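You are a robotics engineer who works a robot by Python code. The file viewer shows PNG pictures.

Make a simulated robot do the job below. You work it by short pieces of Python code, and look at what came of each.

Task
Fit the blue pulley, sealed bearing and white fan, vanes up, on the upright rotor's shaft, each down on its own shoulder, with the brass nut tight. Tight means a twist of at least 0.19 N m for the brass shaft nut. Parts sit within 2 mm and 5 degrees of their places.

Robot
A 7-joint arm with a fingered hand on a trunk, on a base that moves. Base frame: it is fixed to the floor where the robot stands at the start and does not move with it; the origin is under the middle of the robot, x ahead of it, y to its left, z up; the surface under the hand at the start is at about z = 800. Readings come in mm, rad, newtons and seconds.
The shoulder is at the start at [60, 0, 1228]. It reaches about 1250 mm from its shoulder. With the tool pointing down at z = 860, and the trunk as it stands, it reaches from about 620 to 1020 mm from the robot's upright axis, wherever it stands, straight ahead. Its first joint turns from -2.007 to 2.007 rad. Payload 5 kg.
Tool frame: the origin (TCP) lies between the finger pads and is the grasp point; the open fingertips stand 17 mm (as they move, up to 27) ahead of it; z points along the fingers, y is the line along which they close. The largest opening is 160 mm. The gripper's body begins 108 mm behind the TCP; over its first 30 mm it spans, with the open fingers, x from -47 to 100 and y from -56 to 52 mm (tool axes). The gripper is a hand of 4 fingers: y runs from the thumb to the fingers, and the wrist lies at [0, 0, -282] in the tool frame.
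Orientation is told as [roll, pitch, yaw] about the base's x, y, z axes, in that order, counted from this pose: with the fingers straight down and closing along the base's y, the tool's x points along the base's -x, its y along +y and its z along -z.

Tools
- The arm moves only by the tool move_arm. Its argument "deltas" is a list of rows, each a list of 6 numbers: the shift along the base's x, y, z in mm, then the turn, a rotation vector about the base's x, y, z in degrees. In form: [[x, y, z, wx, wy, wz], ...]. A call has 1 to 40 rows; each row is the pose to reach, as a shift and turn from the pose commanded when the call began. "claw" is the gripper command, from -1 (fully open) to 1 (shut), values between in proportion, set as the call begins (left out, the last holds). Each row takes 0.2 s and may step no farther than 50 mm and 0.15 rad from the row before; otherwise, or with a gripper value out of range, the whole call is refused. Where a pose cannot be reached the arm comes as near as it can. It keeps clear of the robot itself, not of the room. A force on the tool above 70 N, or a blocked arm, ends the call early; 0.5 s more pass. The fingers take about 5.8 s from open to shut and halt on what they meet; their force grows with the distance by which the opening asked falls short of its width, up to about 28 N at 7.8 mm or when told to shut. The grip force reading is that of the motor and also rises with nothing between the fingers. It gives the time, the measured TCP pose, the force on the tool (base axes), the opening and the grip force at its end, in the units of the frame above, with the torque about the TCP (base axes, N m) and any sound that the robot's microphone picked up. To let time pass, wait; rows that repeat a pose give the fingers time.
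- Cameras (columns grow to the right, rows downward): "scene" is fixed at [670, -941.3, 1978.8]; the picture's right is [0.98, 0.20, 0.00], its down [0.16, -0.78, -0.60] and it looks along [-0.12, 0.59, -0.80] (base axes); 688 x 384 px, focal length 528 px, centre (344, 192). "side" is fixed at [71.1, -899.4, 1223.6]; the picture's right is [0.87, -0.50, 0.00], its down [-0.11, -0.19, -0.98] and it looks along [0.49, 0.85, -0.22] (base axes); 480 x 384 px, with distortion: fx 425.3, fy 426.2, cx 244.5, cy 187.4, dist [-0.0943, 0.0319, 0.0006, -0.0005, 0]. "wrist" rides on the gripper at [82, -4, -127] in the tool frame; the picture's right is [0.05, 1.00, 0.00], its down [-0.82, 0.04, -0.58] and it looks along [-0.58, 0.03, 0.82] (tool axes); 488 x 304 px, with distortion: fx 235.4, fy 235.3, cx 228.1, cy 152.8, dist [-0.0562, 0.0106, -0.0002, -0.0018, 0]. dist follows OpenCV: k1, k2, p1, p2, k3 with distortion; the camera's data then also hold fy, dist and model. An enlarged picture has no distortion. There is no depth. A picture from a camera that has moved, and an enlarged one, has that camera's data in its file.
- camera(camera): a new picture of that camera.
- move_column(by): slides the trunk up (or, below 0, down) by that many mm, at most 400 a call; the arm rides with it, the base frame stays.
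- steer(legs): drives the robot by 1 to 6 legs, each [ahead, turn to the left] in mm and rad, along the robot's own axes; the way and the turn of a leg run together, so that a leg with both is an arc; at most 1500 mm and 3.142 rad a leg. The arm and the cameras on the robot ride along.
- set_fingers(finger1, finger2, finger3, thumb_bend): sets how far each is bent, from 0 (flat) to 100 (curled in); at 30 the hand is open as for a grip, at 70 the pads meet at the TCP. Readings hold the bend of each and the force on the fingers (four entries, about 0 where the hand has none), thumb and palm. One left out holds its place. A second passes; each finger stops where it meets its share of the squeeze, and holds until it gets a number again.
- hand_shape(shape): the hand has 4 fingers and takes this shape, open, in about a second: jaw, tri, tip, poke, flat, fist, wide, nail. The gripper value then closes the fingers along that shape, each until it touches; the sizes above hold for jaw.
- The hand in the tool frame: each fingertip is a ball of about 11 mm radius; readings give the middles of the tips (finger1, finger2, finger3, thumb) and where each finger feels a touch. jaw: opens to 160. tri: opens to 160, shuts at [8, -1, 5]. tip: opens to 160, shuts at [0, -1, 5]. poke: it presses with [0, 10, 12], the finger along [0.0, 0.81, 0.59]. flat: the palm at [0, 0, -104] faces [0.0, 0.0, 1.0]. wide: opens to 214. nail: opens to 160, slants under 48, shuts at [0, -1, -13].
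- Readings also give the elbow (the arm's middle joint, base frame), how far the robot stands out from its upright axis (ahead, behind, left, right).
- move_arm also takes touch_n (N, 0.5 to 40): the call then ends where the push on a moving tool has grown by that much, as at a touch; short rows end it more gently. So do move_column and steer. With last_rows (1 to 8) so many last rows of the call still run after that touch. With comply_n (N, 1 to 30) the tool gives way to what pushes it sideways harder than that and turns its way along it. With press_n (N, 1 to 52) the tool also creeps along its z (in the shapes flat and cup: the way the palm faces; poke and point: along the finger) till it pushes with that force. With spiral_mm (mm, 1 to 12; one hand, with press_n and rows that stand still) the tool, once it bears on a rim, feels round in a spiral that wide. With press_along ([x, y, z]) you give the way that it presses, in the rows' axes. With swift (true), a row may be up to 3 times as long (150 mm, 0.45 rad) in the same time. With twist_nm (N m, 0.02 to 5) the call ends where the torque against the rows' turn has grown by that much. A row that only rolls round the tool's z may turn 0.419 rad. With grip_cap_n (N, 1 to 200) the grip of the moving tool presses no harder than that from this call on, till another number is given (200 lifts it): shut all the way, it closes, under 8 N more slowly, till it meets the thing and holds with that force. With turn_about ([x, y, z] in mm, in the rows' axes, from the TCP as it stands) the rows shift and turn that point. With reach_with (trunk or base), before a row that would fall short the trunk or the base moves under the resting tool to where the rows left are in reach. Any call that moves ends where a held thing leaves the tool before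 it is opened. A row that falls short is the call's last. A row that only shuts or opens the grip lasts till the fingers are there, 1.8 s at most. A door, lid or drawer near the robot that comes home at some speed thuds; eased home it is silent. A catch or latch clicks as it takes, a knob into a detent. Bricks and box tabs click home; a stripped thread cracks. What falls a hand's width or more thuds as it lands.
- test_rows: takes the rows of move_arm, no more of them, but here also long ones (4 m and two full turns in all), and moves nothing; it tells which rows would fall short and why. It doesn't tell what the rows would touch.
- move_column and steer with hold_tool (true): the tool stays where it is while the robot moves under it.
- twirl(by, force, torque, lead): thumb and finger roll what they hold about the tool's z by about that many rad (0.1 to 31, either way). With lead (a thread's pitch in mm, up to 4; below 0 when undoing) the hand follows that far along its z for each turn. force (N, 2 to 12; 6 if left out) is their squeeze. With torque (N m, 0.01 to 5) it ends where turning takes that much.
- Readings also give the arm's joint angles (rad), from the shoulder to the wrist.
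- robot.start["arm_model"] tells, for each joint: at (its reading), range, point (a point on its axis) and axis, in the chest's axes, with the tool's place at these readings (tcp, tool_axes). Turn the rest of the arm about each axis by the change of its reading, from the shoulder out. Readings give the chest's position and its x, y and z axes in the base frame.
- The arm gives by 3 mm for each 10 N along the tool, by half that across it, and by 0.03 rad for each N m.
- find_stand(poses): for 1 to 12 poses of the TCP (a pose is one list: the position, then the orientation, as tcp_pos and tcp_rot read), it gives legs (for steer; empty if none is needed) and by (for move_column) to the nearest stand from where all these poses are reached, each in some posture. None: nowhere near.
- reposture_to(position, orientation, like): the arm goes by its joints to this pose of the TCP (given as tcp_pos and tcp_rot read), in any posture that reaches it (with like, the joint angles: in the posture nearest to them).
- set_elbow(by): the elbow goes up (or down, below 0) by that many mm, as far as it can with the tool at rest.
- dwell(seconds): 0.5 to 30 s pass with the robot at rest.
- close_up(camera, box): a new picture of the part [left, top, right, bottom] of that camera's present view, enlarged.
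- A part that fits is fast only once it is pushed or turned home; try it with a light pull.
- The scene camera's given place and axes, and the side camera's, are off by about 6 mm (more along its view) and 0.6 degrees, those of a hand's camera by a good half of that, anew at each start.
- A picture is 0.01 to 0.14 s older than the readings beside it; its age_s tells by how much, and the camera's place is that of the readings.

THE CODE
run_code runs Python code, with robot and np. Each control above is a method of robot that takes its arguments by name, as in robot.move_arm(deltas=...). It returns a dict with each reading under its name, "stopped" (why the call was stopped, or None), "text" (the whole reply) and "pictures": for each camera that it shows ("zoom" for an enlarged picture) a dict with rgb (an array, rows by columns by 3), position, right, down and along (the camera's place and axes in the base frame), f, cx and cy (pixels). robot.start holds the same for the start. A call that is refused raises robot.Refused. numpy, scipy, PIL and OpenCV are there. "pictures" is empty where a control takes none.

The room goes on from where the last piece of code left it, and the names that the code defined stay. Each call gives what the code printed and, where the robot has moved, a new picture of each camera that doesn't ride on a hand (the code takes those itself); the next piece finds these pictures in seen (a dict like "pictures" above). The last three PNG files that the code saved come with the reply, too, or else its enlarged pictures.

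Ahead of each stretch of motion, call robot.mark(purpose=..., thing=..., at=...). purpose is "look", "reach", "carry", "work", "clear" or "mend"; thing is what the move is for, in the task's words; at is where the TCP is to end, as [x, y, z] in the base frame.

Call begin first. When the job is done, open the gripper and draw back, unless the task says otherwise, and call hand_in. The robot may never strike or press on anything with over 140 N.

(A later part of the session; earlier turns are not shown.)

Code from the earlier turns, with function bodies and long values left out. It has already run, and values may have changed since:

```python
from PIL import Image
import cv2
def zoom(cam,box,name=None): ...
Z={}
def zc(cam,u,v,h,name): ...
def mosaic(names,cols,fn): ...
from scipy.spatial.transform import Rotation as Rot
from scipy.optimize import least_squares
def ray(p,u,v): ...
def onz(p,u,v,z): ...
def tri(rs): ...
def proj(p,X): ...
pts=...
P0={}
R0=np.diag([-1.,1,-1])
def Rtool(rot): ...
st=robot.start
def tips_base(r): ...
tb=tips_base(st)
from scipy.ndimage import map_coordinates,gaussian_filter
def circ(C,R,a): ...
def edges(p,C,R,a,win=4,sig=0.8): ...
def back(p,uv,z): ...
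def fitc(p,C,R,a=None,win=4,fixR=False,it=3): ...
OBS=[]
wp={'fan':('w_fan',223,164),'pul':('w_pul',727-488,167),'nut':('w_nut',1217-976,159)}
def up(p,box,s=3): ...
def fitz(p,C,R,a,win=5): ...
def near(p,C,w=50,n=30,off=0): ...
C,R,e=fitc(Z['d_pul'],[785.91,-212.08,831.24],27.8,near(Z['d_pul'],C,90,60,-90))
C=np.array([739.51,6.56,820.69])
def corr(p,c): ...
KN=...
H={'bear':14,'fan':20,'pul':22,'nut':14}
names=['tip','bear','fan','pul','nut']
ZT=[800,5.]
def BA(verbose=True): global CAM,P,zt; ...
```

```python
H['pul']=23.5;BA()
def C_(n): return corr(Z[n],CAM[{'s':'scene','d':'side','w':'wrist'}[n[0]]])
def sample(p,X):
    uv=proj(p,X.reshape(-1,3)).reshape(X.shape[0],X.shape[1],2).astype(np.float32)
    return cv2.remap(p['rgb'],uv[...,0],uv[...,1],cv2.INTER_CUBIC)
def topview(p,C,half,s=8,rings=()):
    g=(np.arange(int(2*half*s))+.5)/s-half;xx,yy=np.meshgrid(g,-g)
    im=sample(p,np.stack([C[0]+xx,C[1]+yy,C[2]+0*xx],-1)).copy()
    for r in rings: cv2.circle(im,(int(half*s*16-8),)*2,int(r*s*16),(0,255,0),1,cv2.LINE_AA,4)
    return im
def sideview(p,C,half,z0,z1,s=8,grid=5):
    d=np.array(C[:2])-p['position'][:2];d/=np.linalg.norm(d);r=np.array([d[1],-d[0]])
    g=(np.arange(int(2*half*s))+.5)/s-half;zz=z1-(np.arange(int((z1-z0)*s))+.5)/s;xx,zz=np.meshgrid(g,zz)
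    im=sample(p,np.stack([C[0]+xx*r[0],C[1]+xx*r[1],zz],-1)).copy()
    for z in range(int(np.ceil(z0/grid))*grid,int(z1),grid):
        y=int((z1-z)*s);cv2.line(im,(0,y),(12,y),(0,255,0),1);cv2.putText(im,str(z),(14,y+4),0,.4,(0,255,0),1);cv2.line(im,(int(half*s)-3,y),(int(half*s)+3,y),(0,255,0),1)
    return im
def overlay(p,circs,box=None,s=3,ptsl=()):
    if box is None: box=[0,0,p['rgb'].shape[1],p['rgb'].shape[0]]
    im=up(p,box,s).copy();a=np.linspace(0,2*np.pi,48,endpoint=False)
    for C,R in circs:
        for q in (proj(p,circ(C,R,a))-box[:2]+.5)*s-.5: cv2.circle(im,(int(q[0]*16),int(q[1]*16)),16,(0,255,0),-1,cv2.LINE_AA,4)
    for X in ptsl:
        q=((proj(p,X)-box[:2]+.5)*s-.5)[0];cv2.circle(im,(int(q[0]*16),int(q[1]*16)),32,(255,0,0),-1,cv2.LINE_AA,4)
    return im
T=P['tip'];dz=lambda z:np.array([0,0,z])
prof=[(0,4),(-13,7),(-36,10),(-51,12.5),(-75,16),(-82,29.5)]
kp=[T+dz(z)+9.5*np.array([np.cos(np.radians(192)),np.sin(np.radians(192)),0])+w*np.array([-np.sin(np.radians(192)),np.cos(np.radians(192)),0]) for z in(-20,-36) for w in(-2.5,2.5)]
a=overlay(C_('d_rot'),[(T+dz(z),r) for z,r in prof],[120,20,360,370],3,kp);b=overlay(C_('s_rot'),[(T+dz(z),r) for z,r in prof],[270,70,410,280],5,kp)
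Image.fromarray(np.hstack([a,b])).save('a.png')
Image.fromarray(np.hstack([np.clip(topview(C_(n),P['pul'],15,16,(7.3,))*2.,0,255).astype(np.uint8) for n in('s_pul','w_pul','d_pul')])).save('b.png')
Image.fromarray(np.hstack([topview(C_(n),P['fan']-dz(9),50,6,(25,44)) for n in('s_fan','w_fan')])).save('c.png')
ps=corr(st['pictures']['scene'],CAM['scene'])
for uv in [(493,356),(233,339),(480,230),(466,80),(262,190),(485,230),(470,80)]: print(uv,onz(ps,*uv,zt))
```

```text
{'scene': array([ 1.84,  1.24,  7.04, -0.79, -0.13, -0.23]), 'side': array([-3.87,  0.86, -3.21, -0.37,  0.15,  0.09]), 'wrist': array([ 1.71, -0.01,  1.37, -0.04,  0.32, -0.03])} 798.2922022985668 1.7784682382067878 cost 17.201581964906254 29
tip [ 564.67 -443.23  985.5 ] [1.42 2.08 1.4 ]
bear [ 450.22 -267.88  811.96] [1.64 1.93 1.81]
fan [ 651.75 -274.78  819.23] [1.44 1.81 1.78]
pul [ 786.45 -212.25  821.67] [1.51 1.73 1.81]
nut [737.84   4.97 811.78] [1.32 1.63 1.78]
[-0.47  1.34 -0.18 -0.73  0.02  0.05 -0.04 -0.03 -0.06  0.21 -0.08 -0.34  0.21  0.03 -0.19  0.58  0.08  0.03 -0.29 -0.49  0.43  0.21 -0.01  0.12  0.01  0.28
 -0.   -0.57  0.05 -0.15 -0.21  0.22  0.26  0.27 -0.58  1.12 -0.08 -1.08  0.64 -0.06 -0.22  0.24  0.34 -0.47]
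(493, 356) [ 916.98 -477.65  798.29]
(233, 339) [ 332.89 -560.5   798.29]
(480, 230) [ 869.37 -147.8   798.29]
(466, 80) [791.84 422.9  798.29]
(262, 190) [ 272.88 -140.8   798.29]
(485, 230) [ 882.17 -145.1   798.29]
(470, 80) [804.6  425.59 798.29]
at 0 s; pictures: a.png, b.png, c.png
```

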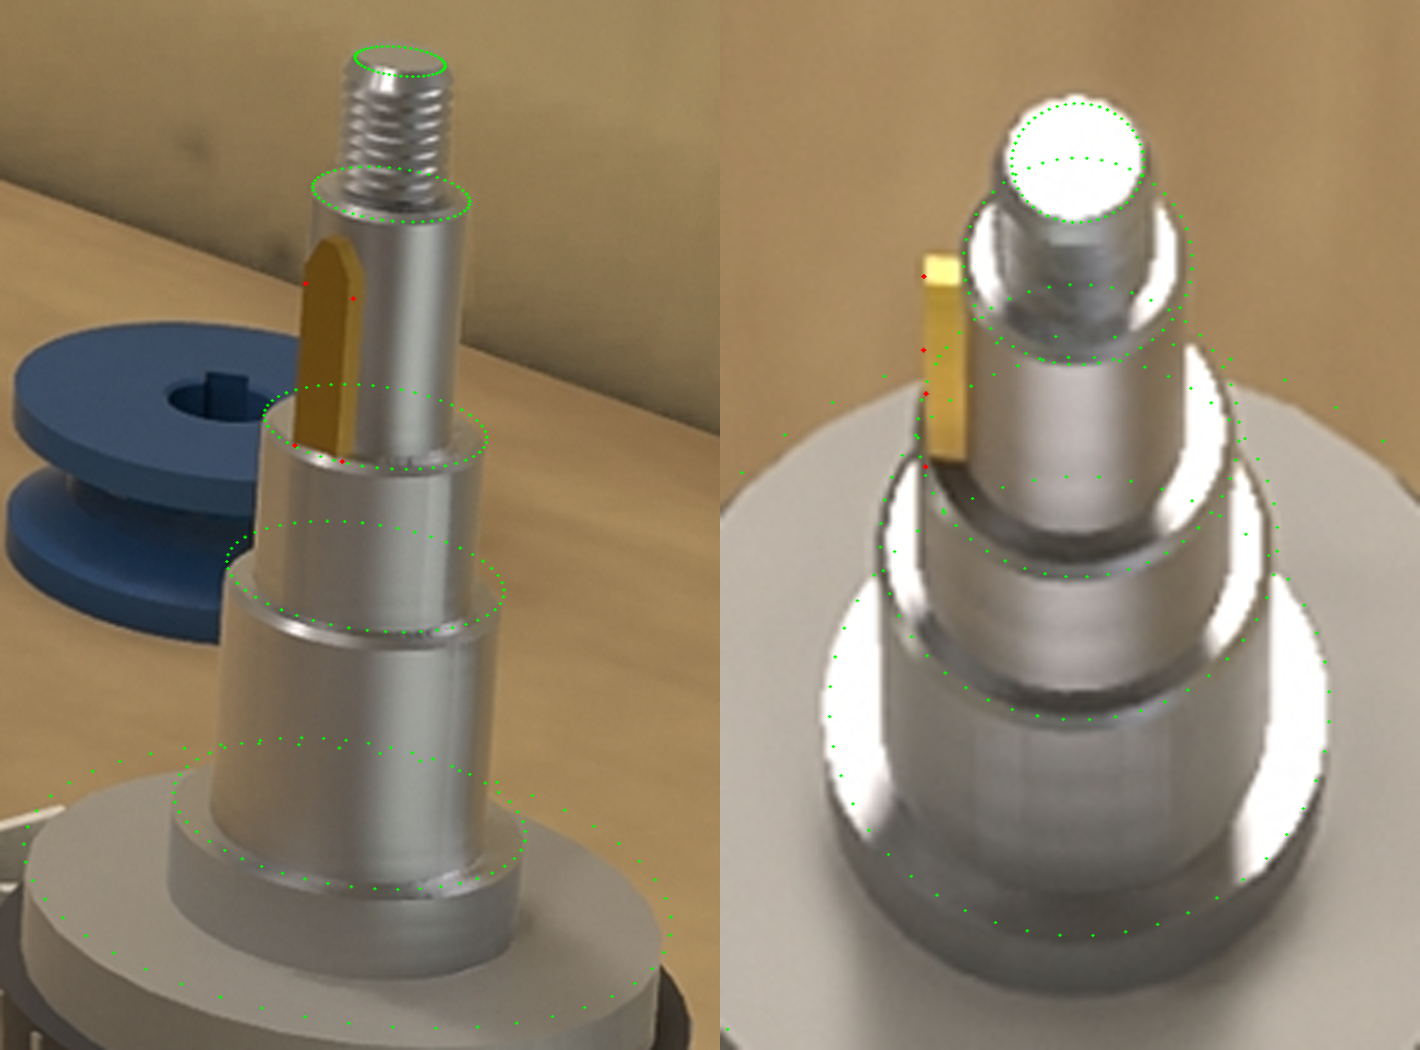

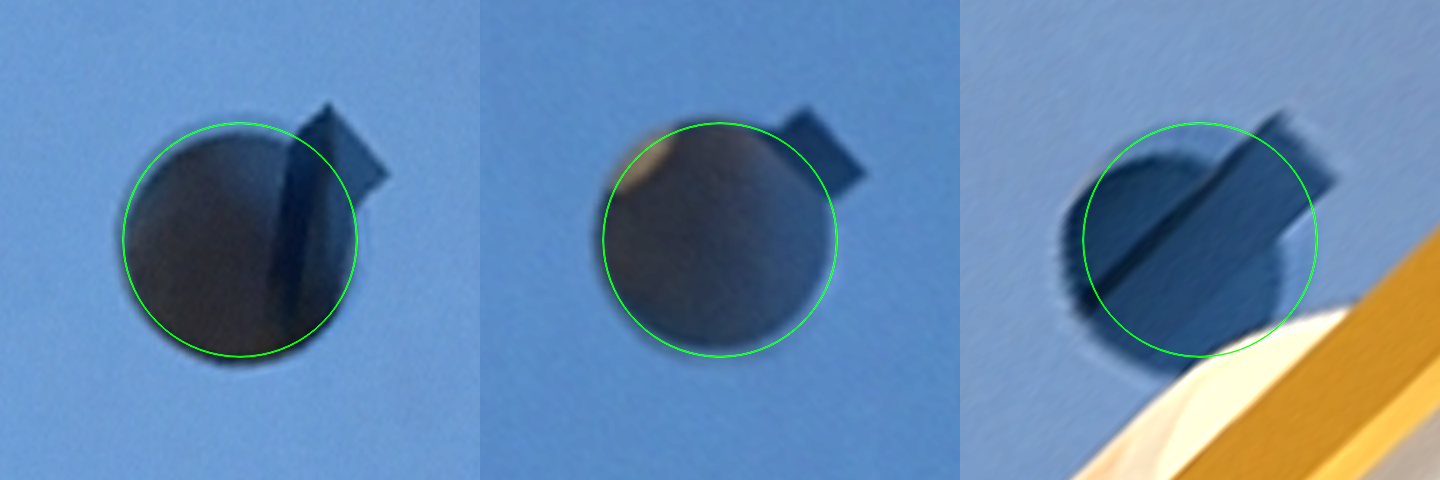

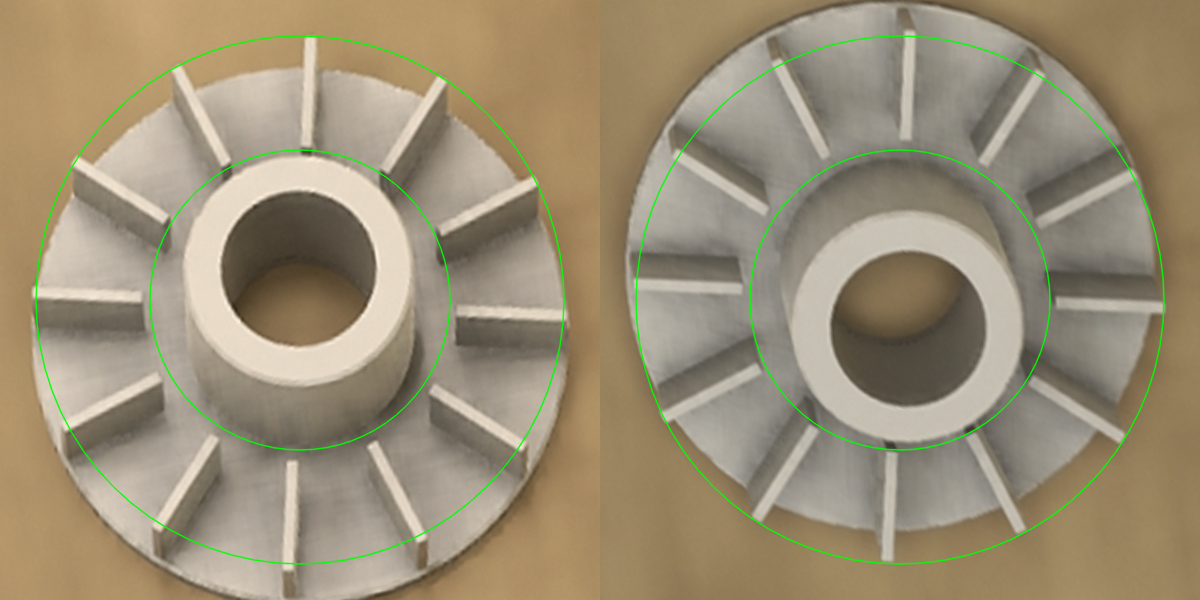

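```python
last=st;LOG=[]
def show(r):
    global last;last=r;LOG.append({k:v for k,v in r.items() if k!='pictures'})
    print(r['text'])
def claw(w): return float(np.clip(1-2*w/160,-1,1))
def rows_to(pos,yaw=None,via=(),v=38,w=7.,rp=(0,0),nmin=3):
    p0=np.array(last['tcp_pos'],float)
    rv=np.zeros(3)
    if yaw is not None:
        r0=last['tcp_rot'];dy=yaw-np.degrees(r0[2])
    cp=[p0]+[np.array(x,float) for x in via]+[np.array(pos,float)]
    t=np.linspace(0,1,400)[:,None];from math import comb
    n=len(cp)-1;B=sum(comb(n,i)*t**i*(1-t)**(n-i)*cp[i] for i in range(n+1))
    L=np.r_[0,np.cumsum(np.linalg.norm(np.diff(B,axis=0),axis=1))]
    N=int(max(nmin,np.ceil(1.5*L[-1]/v),0 if yaw is None else np.ceil(1.5*abs(dy)/w)))
    out=[]
    for i in range(1,N+1):
        u=i/N;s=3*u*u-2*u**3
        p=np.array([np.interp(s*L[-1],L,B[:,k]) for k in range(3)])
        if yaw is not None:
            e=np.array(r0)*(1-s)+s*np.radians([rp[0],rp[1],yaw])
            rv=np.degrees((Rot.from_euler('xyz',e)*Rot.from_euler('xyz',r0).inv()).as_rotvec())
        out.append([float(x) for x in np.r_[p-p0,rv]])
    return out
def look(cam,X,mm,name):
    p=robot.camera(camera=cam)['pictures'][cam];q=corr(p,CAM[cam])
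    M=np.stack([q['right'],q['down'],q['along']]);x=M@(np.array(X)-q['position'])
    K=np.array([[p['f'],0,p['cx']],[0,p.get('fy',p['f']),p['cy']],[0,0,1]])
    uv=cv2.projectPoints(x[None],np.zeros(3),np.zeros(3),K,np.array(p.get('dist',np.zeros(5)),float))[0][0,0]
    Hh,W=p['rgb'].shape[:2];h=min(Hh,max(mm*p['f']/x[2],Hh/8));w=h*W/Hh
    u=np.clip(uv[0],w/2,W-w/2);v=np.clip(uv[1],h/2,Hh-h/2)
    z=zc(cam,float(u),float(v),float(h),name);z['tcp']=np.array(last['tcp_pos']);z['rot']=np.array(last['tcp_rot']);z['tips']=tips_base(last);Z[name+'_full']=p
    return z
def save(ims,fn):
    h=max(i.shape[0] for i in ims);Image.fromarray(np.hstack([np.pad(i,((0,h-i.shape[0]),(0,0),(0,0))) for i in ims])).save(fn)
F=P['fan']
robot.mark(purpose='reach',thing='white fan',at=[float(F[0]),float(F[1]),826.])
show(robot.hand_shape(shape='tip'))
show(robot.move_arm(deltas=rows_to([F[0],F[1],880],-77.2,via=[[F[0],F[1],1080]],v=42),claw=claw(60)))
look('wrist',F,110,'w_fan1');look('scene',F+dz(30),200,'s_h1');look('side',F+dz(40),160,'d_h1')
save([Z['w_fan1_full']['rgb'],Z['w_fan1']['rgb']],'a.png')
tb1=tips_base(last)
save([overlay(C_('s_h1'),[],[144,0,544,384],2,tb1),overlay(C_('d_h1'),[],None,2,tb1)],'b.png')
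```

```text
t: 0.9
tcp_pos: [650.0, 5.5, 1214.8]
tcp_rot: [0.001, -0.001, -0.001]
ft_force: [-0.7, -0.4, 0.0]
ft_torque: [0.01, 0.05, 0.0]
width: 160.1
grasp_force: 0.0
shape: tip
bend: [6.0, 30.0, 6.0, 25.0]
finger forces: [0.0, 0.1, 0.1, 0.0, 0.0, 0.0]
fingertips: [[30.0, 118.2, -8.1], [0.4, 89.8, 7.0], [-30.3, 118.0, -9.0], [0.4, -93.3, 3.9]]
joint angles: [0.183, 0.269, 0.227, 1.85, -0.07, 1.03, -1.499]
elbow: [231.6, -20.9, 1697.7]
trunk travel left (down, up): [-583.0, 407.0]
robot x, y, heading: [-1.5, 2.8, -0.002]
stands out: [703.0, 310.0, 350.0, 350.0]
chest position: [-0.2, 1.0, 1227.8]
chest axes: [[1.0, 0.0, -0.0001], [0.0, 1.0, -0.0001], [0.0001, 0.0001, 1.0]]
t: 4.8
tcp_pos: [649.9, -275.2, 880.9]
tcp_rot: [-0.006, 0.005, -1.346]
ft_force: [-0.1, 0.5, -0.1]
ft_torque: [-0.06, 0.01, 0.0]
width: 59.7
grasp_force: 0.0
shape: tip
bend: [1.0, 55.0, 1.0, 55.0]
finger forces: [0.0, 0.0, 0.0, 0.1, 0.0, 0.1]
fingertips: [[30.1, 124.9, -14.9], [-0.4, 40.2, 6.3], [-30.1, 124.4, -14.7], [-0.2, -42.8, 4.3]]
joint angles: [0.354, 0.808, -0.108, 1.824, 0.155, 0.524, -0.789]
elbow: [422.0, -141.0, 1542.6]
joints allow a turn about the tool's z of: [4.538, -3.142]
trunk travel left (down, up): [-583.0, 407.0]
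robot x, y, heading: [-1.5, 2.8, -0.002]
stands out: [796.0, 310.0, 350.0, 350.0]
chest position: [-0.3, 0.9, 1227.8]
chest axes: [[1.0, 0.0, 0.0], [0.0, 1.0, 0.0], [0.0, 0.0, 1.0]]
at 5 s; pictures: scene, side, a.png, b.png
```

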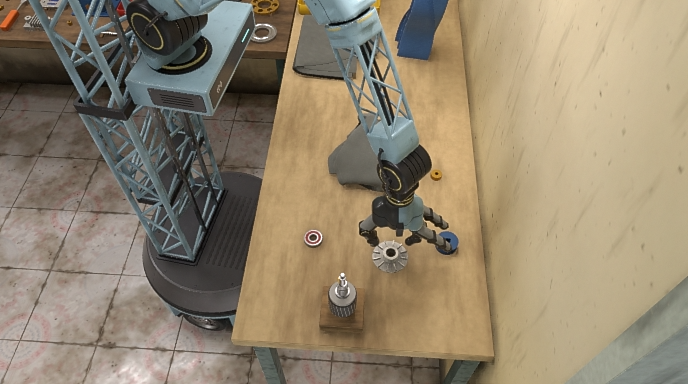

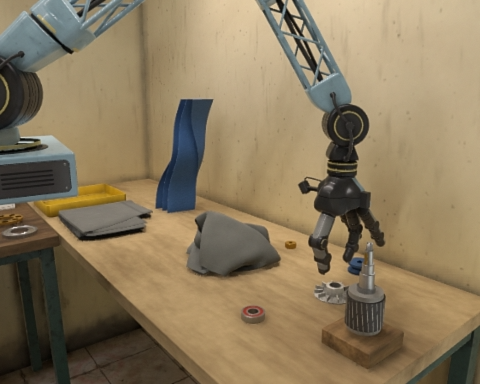

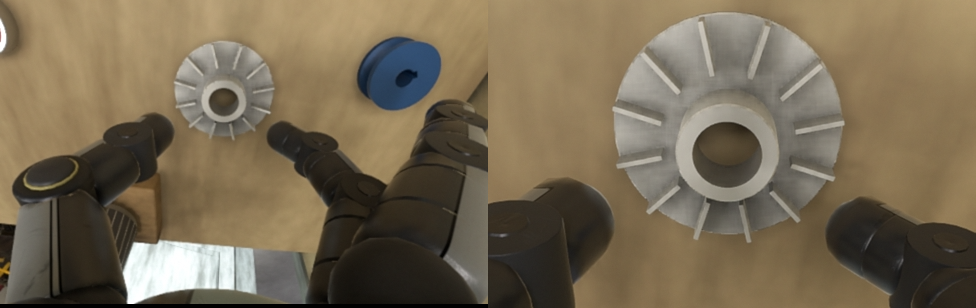

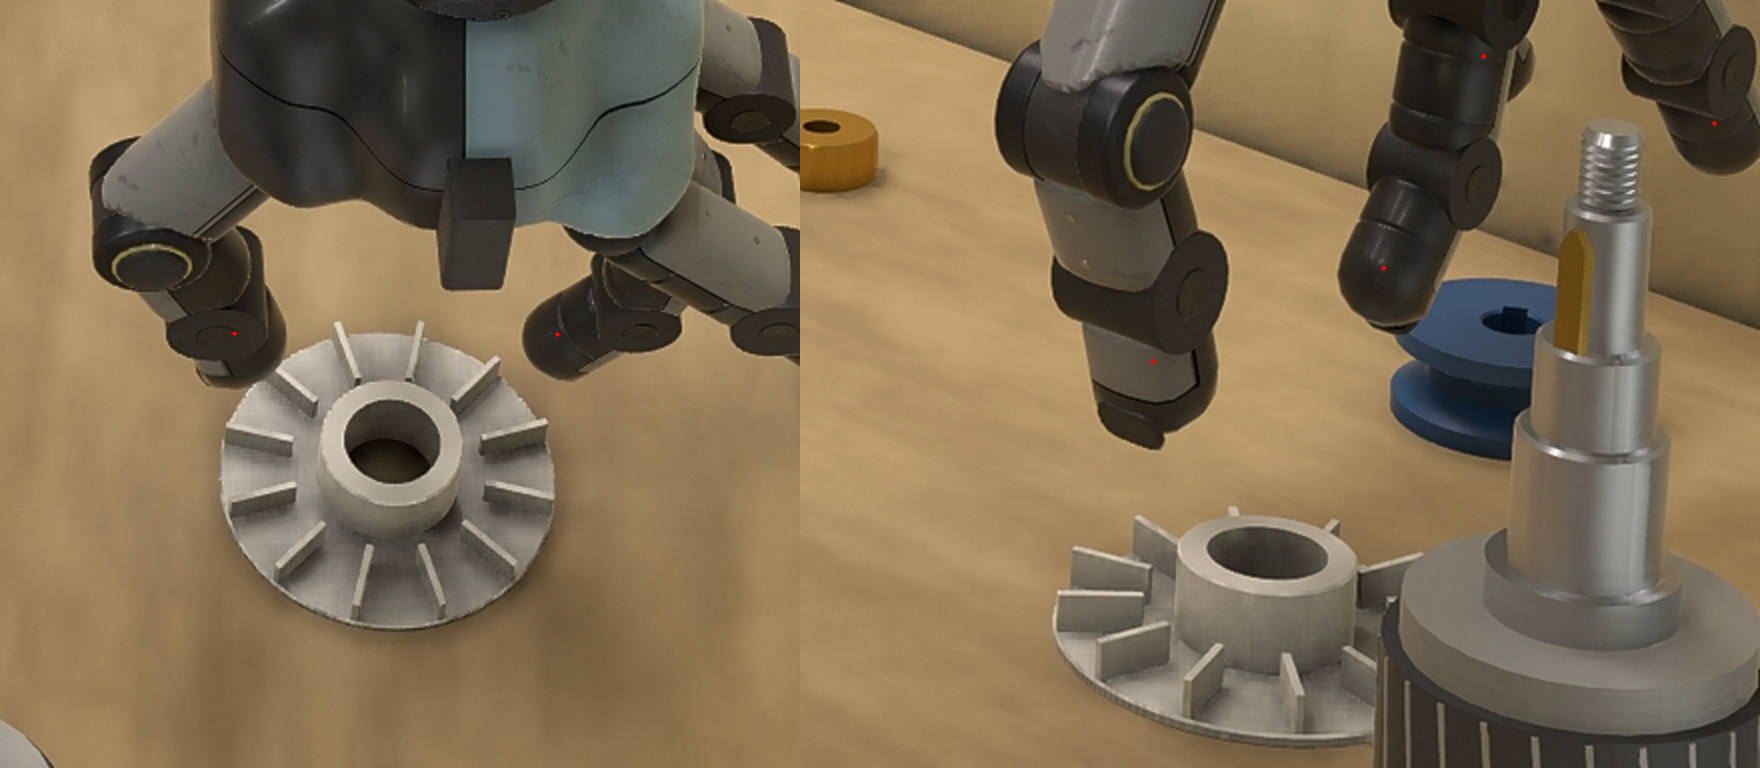

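```python
look('wrist',P['pul'],75,'w_pul1');look('scene',np.array(last['tcp_pos']),95,'s_t1');look('side',np.array(last['tcp_pos']),95,'d_t1');look('wrist',np.array(last['tcp_pos'])-dz(5),80,'w_t1')
def balls(p,Xs,rs,box=None,s=2):
    if box is None: box=[0,0,p['rgb'].shape[1],p['rgb'].shape[0]]
    im=up(p,box,s);im=(255*(im/255.)**.6).astype(np.uint8).copy();a=np.linspace(0,2*np.pi,40,endpoint=False)[:,None]
    for X,r in zip(Xs,rs):
        d=X-p['position'];d/=np.linalg.norm(d);e1=np.cross(d,[0,0,1]);e1/=np.linalg.norm(e1);e2=np.cross(d,e1)
        for q in (proj(p,X+r*(np.cos(a)*e1+np.sin(a)*e2))-box[:2]+.5)*s-.5: cv2.circle(im,(int(q[0]*16),int(q[1]*16)),16,(0,255,0),-1,cv2.LINE_AA,4)
    return im
for k,n,R in[('fan','w_fan1',12.8),('pul','w_pul1',28.3)]:
    p=C_(n);C,R,e=fitc(p,P[k],R,win=7);print(k,C,R,e,P[k]);OBS.append((k,'wrist',Z[n],proj(p,C)[0],0.5))
for i,o in enumerate(OBS):
    if o[2] is Z['d_pul']: OBS[i]=('pul','side',Z['d_pul'],proj(Z['d_pul'],np.array([785.65,-213.33,831.24]))[0],0.3)
    if o[2] is Z['d_rot']: OBS[i]=('tip','side',Z['d_rot'],np.array([252.3,38.3]),0.3)
    if o[2] is Z['s_rot']: OBS[i]=('tip','scene',Z['s_rot'],np.array([340.3,101.2]),0.3)
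BA()
save([balls(C_('s_t1'),tb1[[1,3]],[11,13],[100,50,600,330]),balls(C_('d_t1'),tb1[[1,3]],[11,13],[50,50,450,350])],'a.png')
save([balls(C_('w_t1'),tb1[[1,3]],[11,13],None,3)],'b.png')
```

```text
fan [ 649.98 -274.69  819.23] 12.874521025462636 0.0035416733079269846 [ 651.75 -274.78  819.23]
pul [ 785.78 -211.6   821.67] 28.297350176073394 0.056894353951310705 [ 786.45 -212.25  821.67]
{'scene': array([ 1.68,  1.42,  9.48, -0.73, -0.12, -0.17]), 'side': array([-3.86,  1.36,  0.33, -0.31,  0.14,  0.15]), 'wrist': array([ 3.08,  0.2 ,  1.86,  0.02,  0.18, -0.01])} 799.3699439396584 1.3885490022757088 cost 18.62101891584753 33
tip [ 563.91 -442.    986.3 ] [1.02 1.43 1.25]
bear [ 450.11 -267.08  813.24] [1.   1.28 1.5 ]
fan [ 651.01 -273.97  820.31] [0.98 1.07 1.42]
pul [ 785.67 -211.8   822.43] [1.2  1.   1.36]
nut [737.18   5.16 812.98] [1.04 0.94 1.31]
[-0.18  1.35 -0.63 -0.56 -0.04 -0.11  0.1   0.06  0.14  0.43 -0.34 -0.34 -0.05 -0.3   0.13  0.74 -0.   -0.07 -0.04  0.06 -0.25 -0.27 -0.05  0.26 -0.15 -0.07
  0.4  -0.29  0.12 -0.21  0.47 -0.1  -0.21  0.17 -0.3   0.26  0.25  0.3  -0.52  1.15  0.23 -1.31  0.61  0.07 -0.17  0.33  0.44 -0.28]
at 5 s; pictures: a.png, b.png
```

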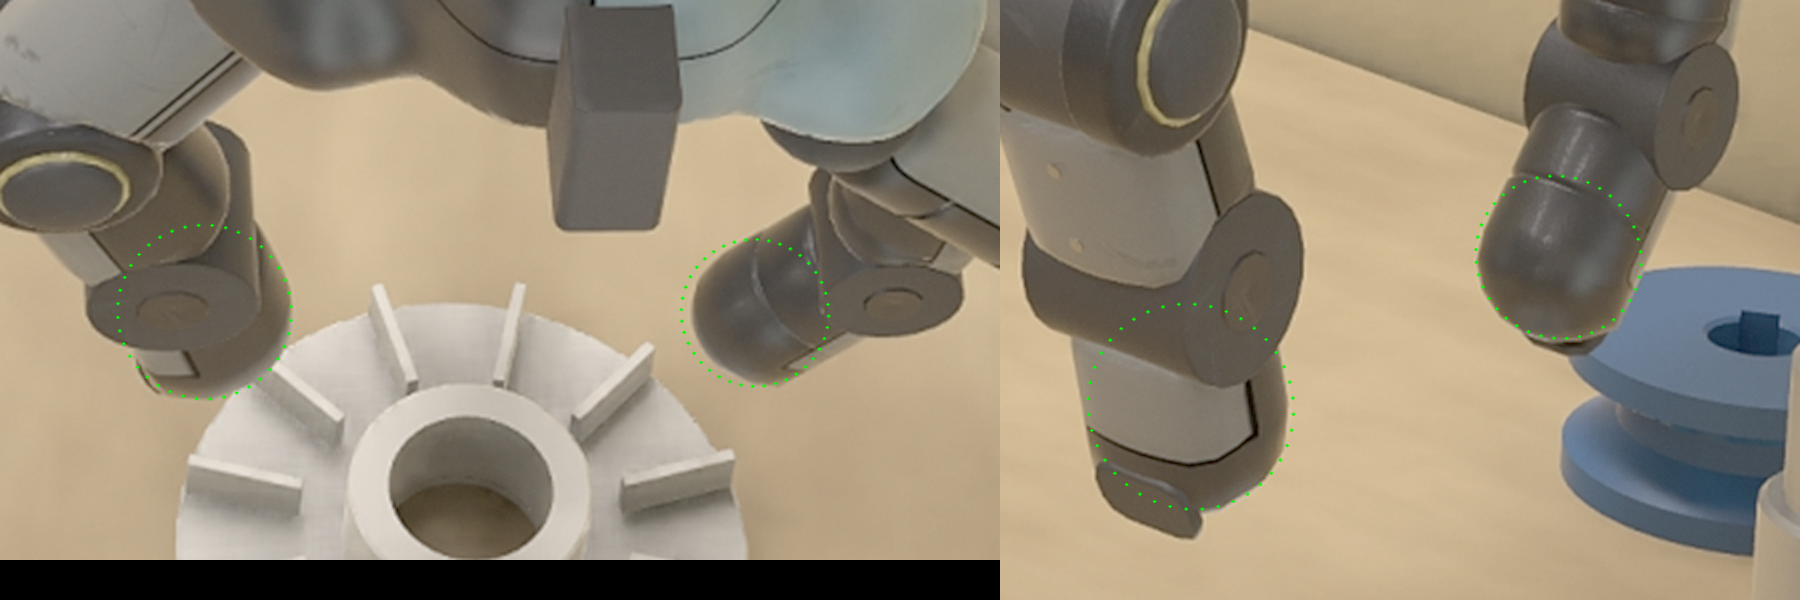

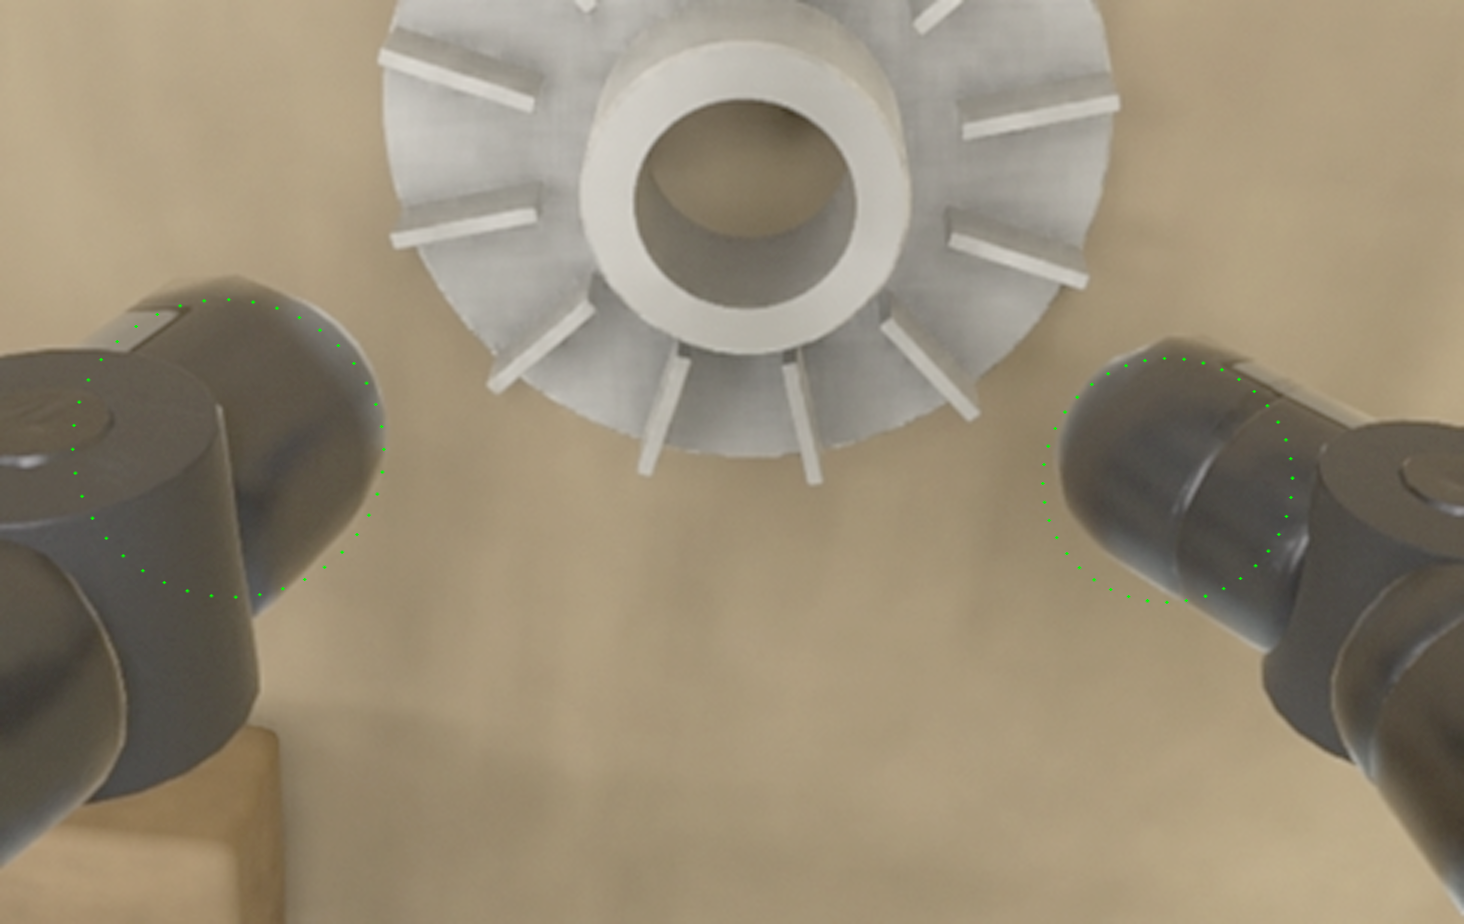

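```python
def sh(r):
    global last;last=r;LOG.append({k:v for k,v in r.items() if k!='pictures'})
    skip=('joint angles','elbow','trunk travel','robot x','stands out','chest ','shape','bend')
    print(' | '.join(l for l in r['text'].split('\n') if not l.startswith(skip)))
G=np.array([650.3,-274.3,0])
sh(robot.move_arm(deltas=rows_to(G+dz(833),-77.2,v=20),claw=claw(47)))
sh(robot.move_arm(deltas=[[0,0,-1.5*i,0,0,0] for i in range(1,7)],touch_n=2))
look('wrist',P['fan'],90,'w2');look('scene',P['fan'],100,'s2');look('side',P['fan'],90,'d2')
save([up(Z['s2'],[144,0,544,384],2),up(Z['d2'],[0,0,480,384],2)],'a.png');save([overlay(C_('w2'),[(P['fan'],12.8)],None,2)],'b.png')
```

```text
t: 6.1 | tcp_pos: [650.9, -274.7, 832.5] | tcp_rot: [0.001, -0.003, -1.344] | ft_force: [-1.1, 0.2, 0.4] | ft_torque: [0.0, 0.0, 0.01] | width: 45.9 | grasp_force: 0.0 | finger forces: [0.1, 0.0, 0.1, 0.1, 0.0, 0.0] | fingertips: [[30.1, 123.5, -13.0], [0.2, 34.2, 6.2], [-29.5, 123.2, -12.9], [-0.7, -36.5, 4.8]] | joints allow a turn about the tool's z of: [4.538, -3.142]
t: 7.5 | tcp_pos: [650.8, -275.4, 824.6] | tcp_rot: [0.003, -0.005, -1.344] | ft_force: [0.6, -0.9, 2.1] | ft_torque: [-0.02, -0.01, 0.02] | width: 47.3 | grasp_force: 0.1 | finger forces: [0.1, 0.9, 0.0, 0.0, 0.8, 0.1] | fingertips: [[30.1, 123.5, -13.0], [0.2, 34.2, 6.2], [-29.5, 123.2, -12.9], [-0.7, -36.5, 4.8]] | touch: [-, [2.3, 31.3, 13.0], -, [0.7, -34.3, 13.6]] | joints allow a turn about the tool's z of: [4.538, -3.142]
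at 8 s; pictures: scene, side, a.png, b.png
```

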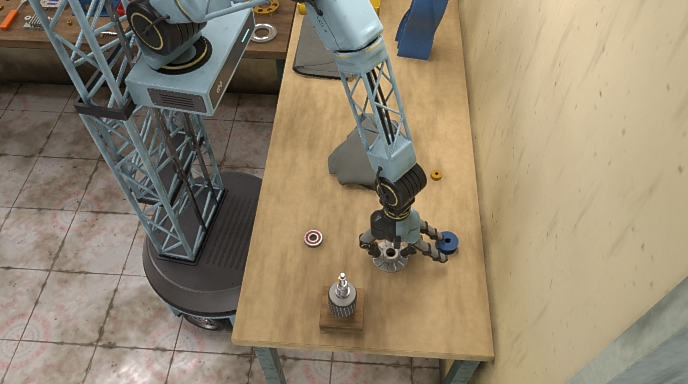

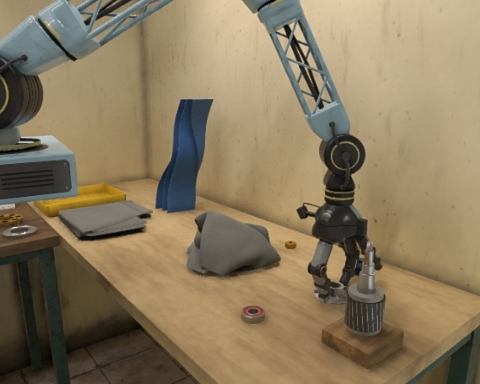

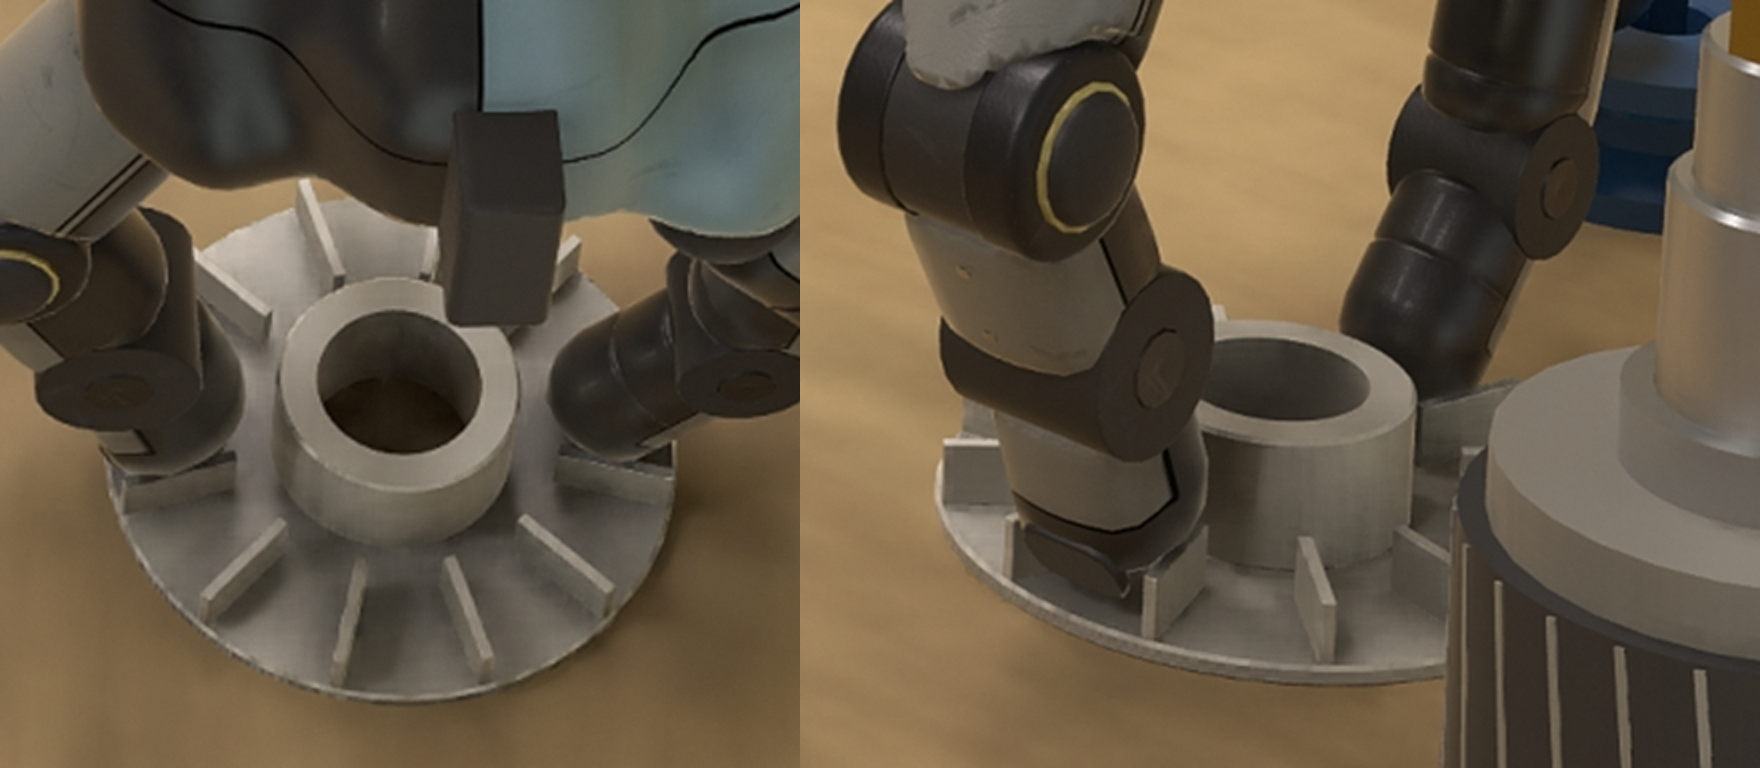

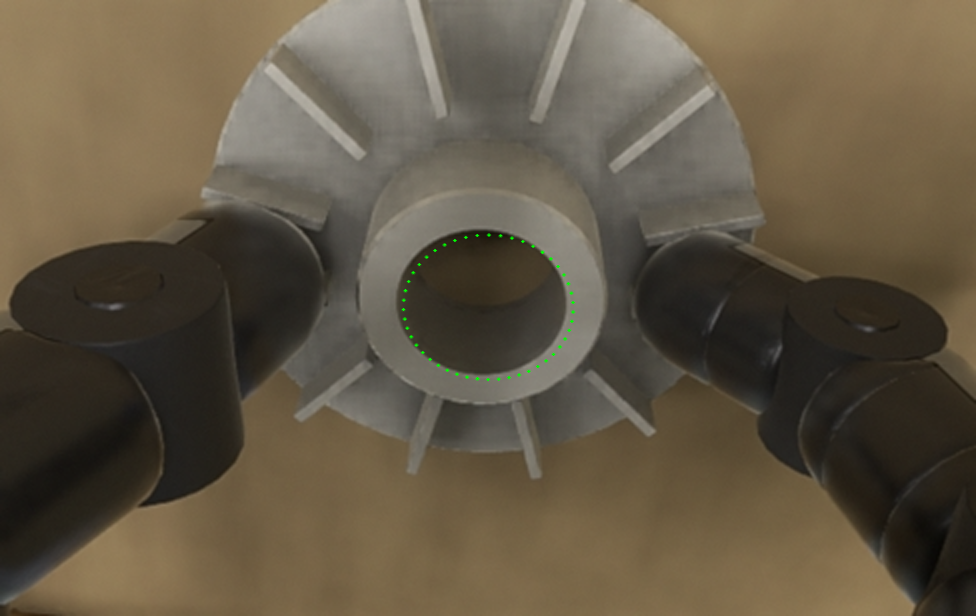

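```python
p=C_('w2');C,R,e=fitc(p,P['fan'],12.8,win=7);print(C,R,e);OBS.append(('fan','wrist',Z['w2'],proj(p,C)[0],0.5))
sh(robot.move_arm(deltas=[[0,0.3,0.6,0,0,0]]*5,claw=1,grip_cap_n=12))
look('wrist',P['fan'],90,'w3');look('scene',P['fan'],100,'s3');look('side',P['fan'],90,'d3')
save([up(Z['s3'],[144,0,544,384],2),up(Z['d3'],[0,0,480,384],2)],'a.png');save([overlay(C_('w3'),[(P['fan'],12.8)],None,2)],'b.png')
```

```text
[ 649.78 -273.38  820.31] 12.750454865066054 0.0007330883813922995
t: 11.0 | tcp_pos: [651.4, -273.7, 826.9] | tcp_rot: [0.014, -0.002, -1.345] | ft_force: [1.4, 0.5, 5.2] | mean force: [0.63, 0.49, 5.63] | ft_torque: [0.15, -0.32, 0.05] | width: 30.3 | grasp_force: 11.8 | finger forces: [3.0, 24.5, 0.0, 0.0, 15.3, 0.0] | fingertips: [[29.8, 106.7, -0.3], [0.0, 25.2, 6.7], [-30.3, 96.5, 3.5], [0.0, -31.3, 5.1]] | touch: [[29.7, 117.1, 4.1], [0.8, 23.4, 18.4], -, [0.2, -26.1, 9.8]] | joints allow a turn about the tool's z of: [4.538, -3.142]
at 11 s; pictures: scene, side, a.png, b.png
```

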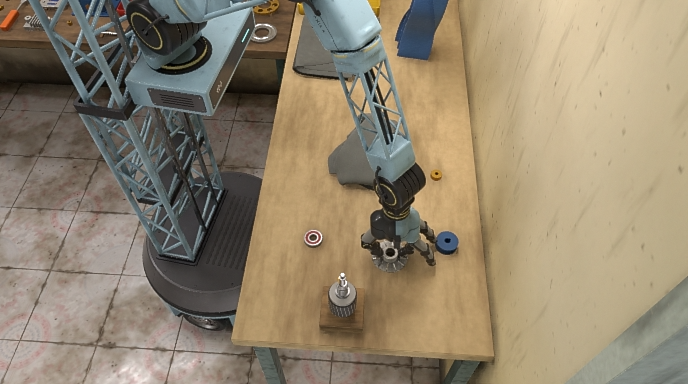

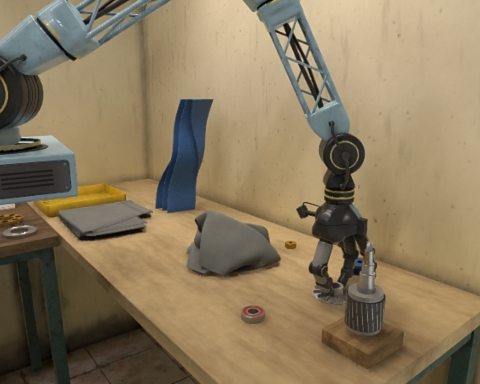

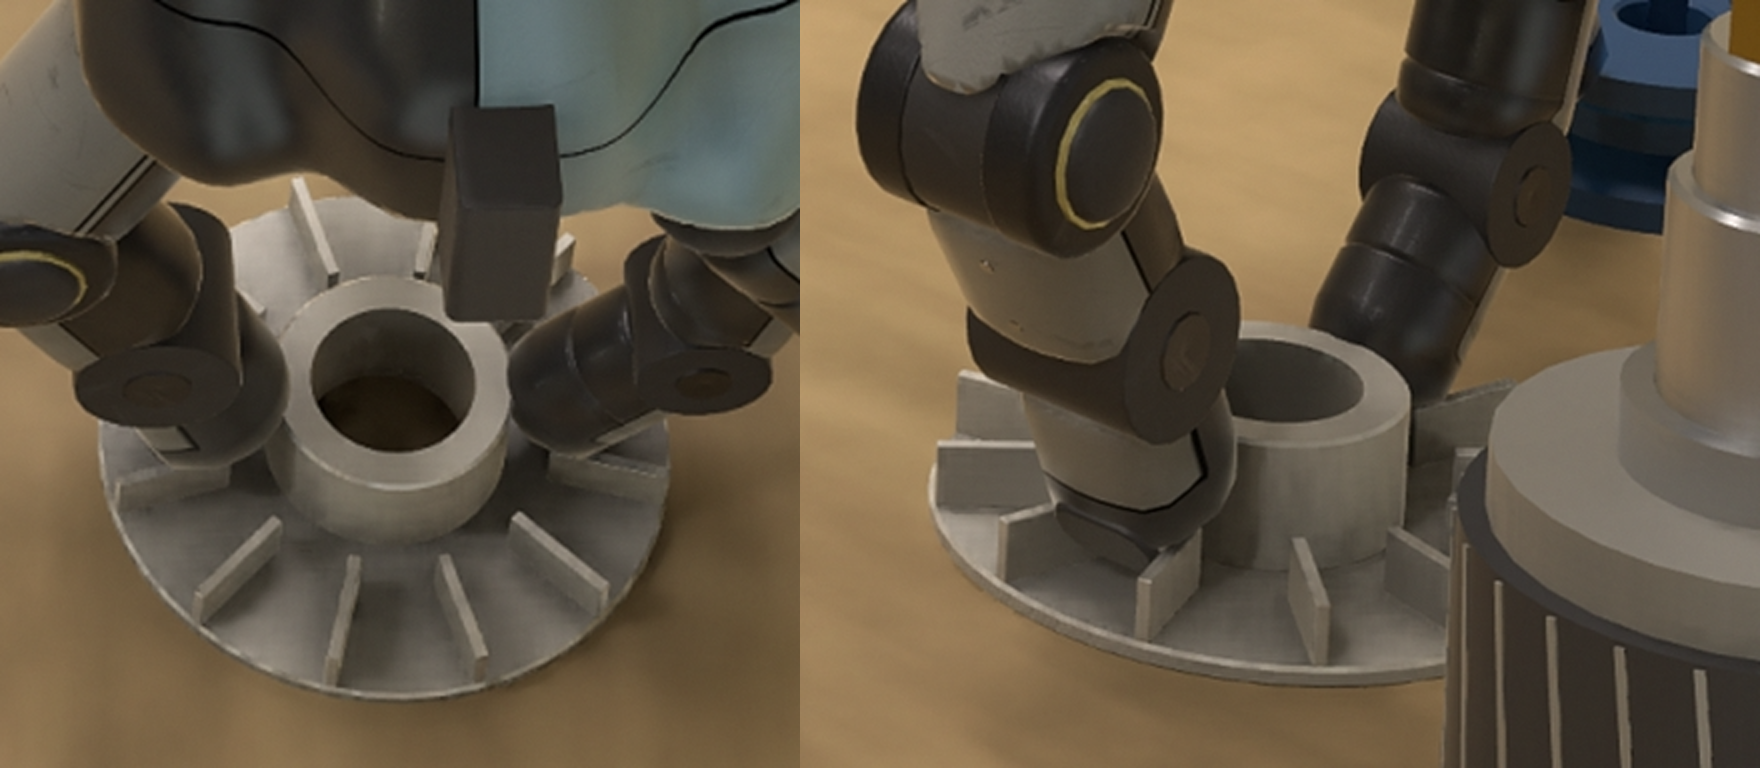

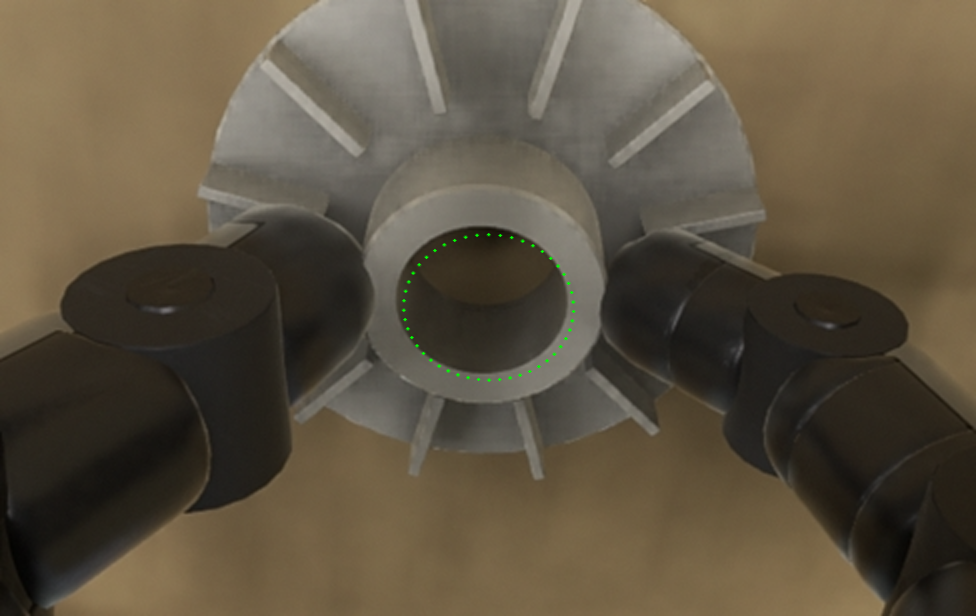

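```python
T=P['tip']
robot.mark(purpose='carry',thing='white fan',at=[float(T[0]),float(T[1]),937.])
sh(robot.move_arm(deltas=[[0,0,z,0,0,0] for z in (3,9,18,30,42,50)]))
X=np.array(last['tcp_pos'])-dz(6)
look('wrist',X,90,'w4');look('scene',X,100,'s4');look('side',X,90,'d4');look('scene',P['pul'],100,'s_pul4')
save([up(Z['s4'],[144,0,544,384],2),up(Z['d4'],[0,0,480,384],2)],'a.png');save([overlay(C_('w4'),[],None,2),overlay(C_('s_pul4'),[(P['pul'],28.3)],[144,40,544,344],2)],'b.png')
```

```text
t: 12.7 | tcp_pos: [650.2, -274.7, 874.9] | tcp_rot: [0.004, -0.005, -1.344] | ft_force: [-0.9, -0.2, 0.1] | ft_torque: [-0.02, 0.01, 0.01] | width: 29.9 | grasp_force: 11.9 | finger forces: [0.0, 29.6, 0.0, 0.0, 22.9, 0.0] | fingertips: [[30.2, 95.0, 3.6], [0.0, 25.2, 6.7], [-29.7, 95.5, 5.5], [0.0, -31.3, 5.1]] | touch: [-, [0.2, 23.0, 18.2], -, [0.1, -30.2, 15.1]] | joints allow a turn about the tool's z of: [4.538, -3.142]
at 13 s; pictures: scene, side, a.png, b.png
```

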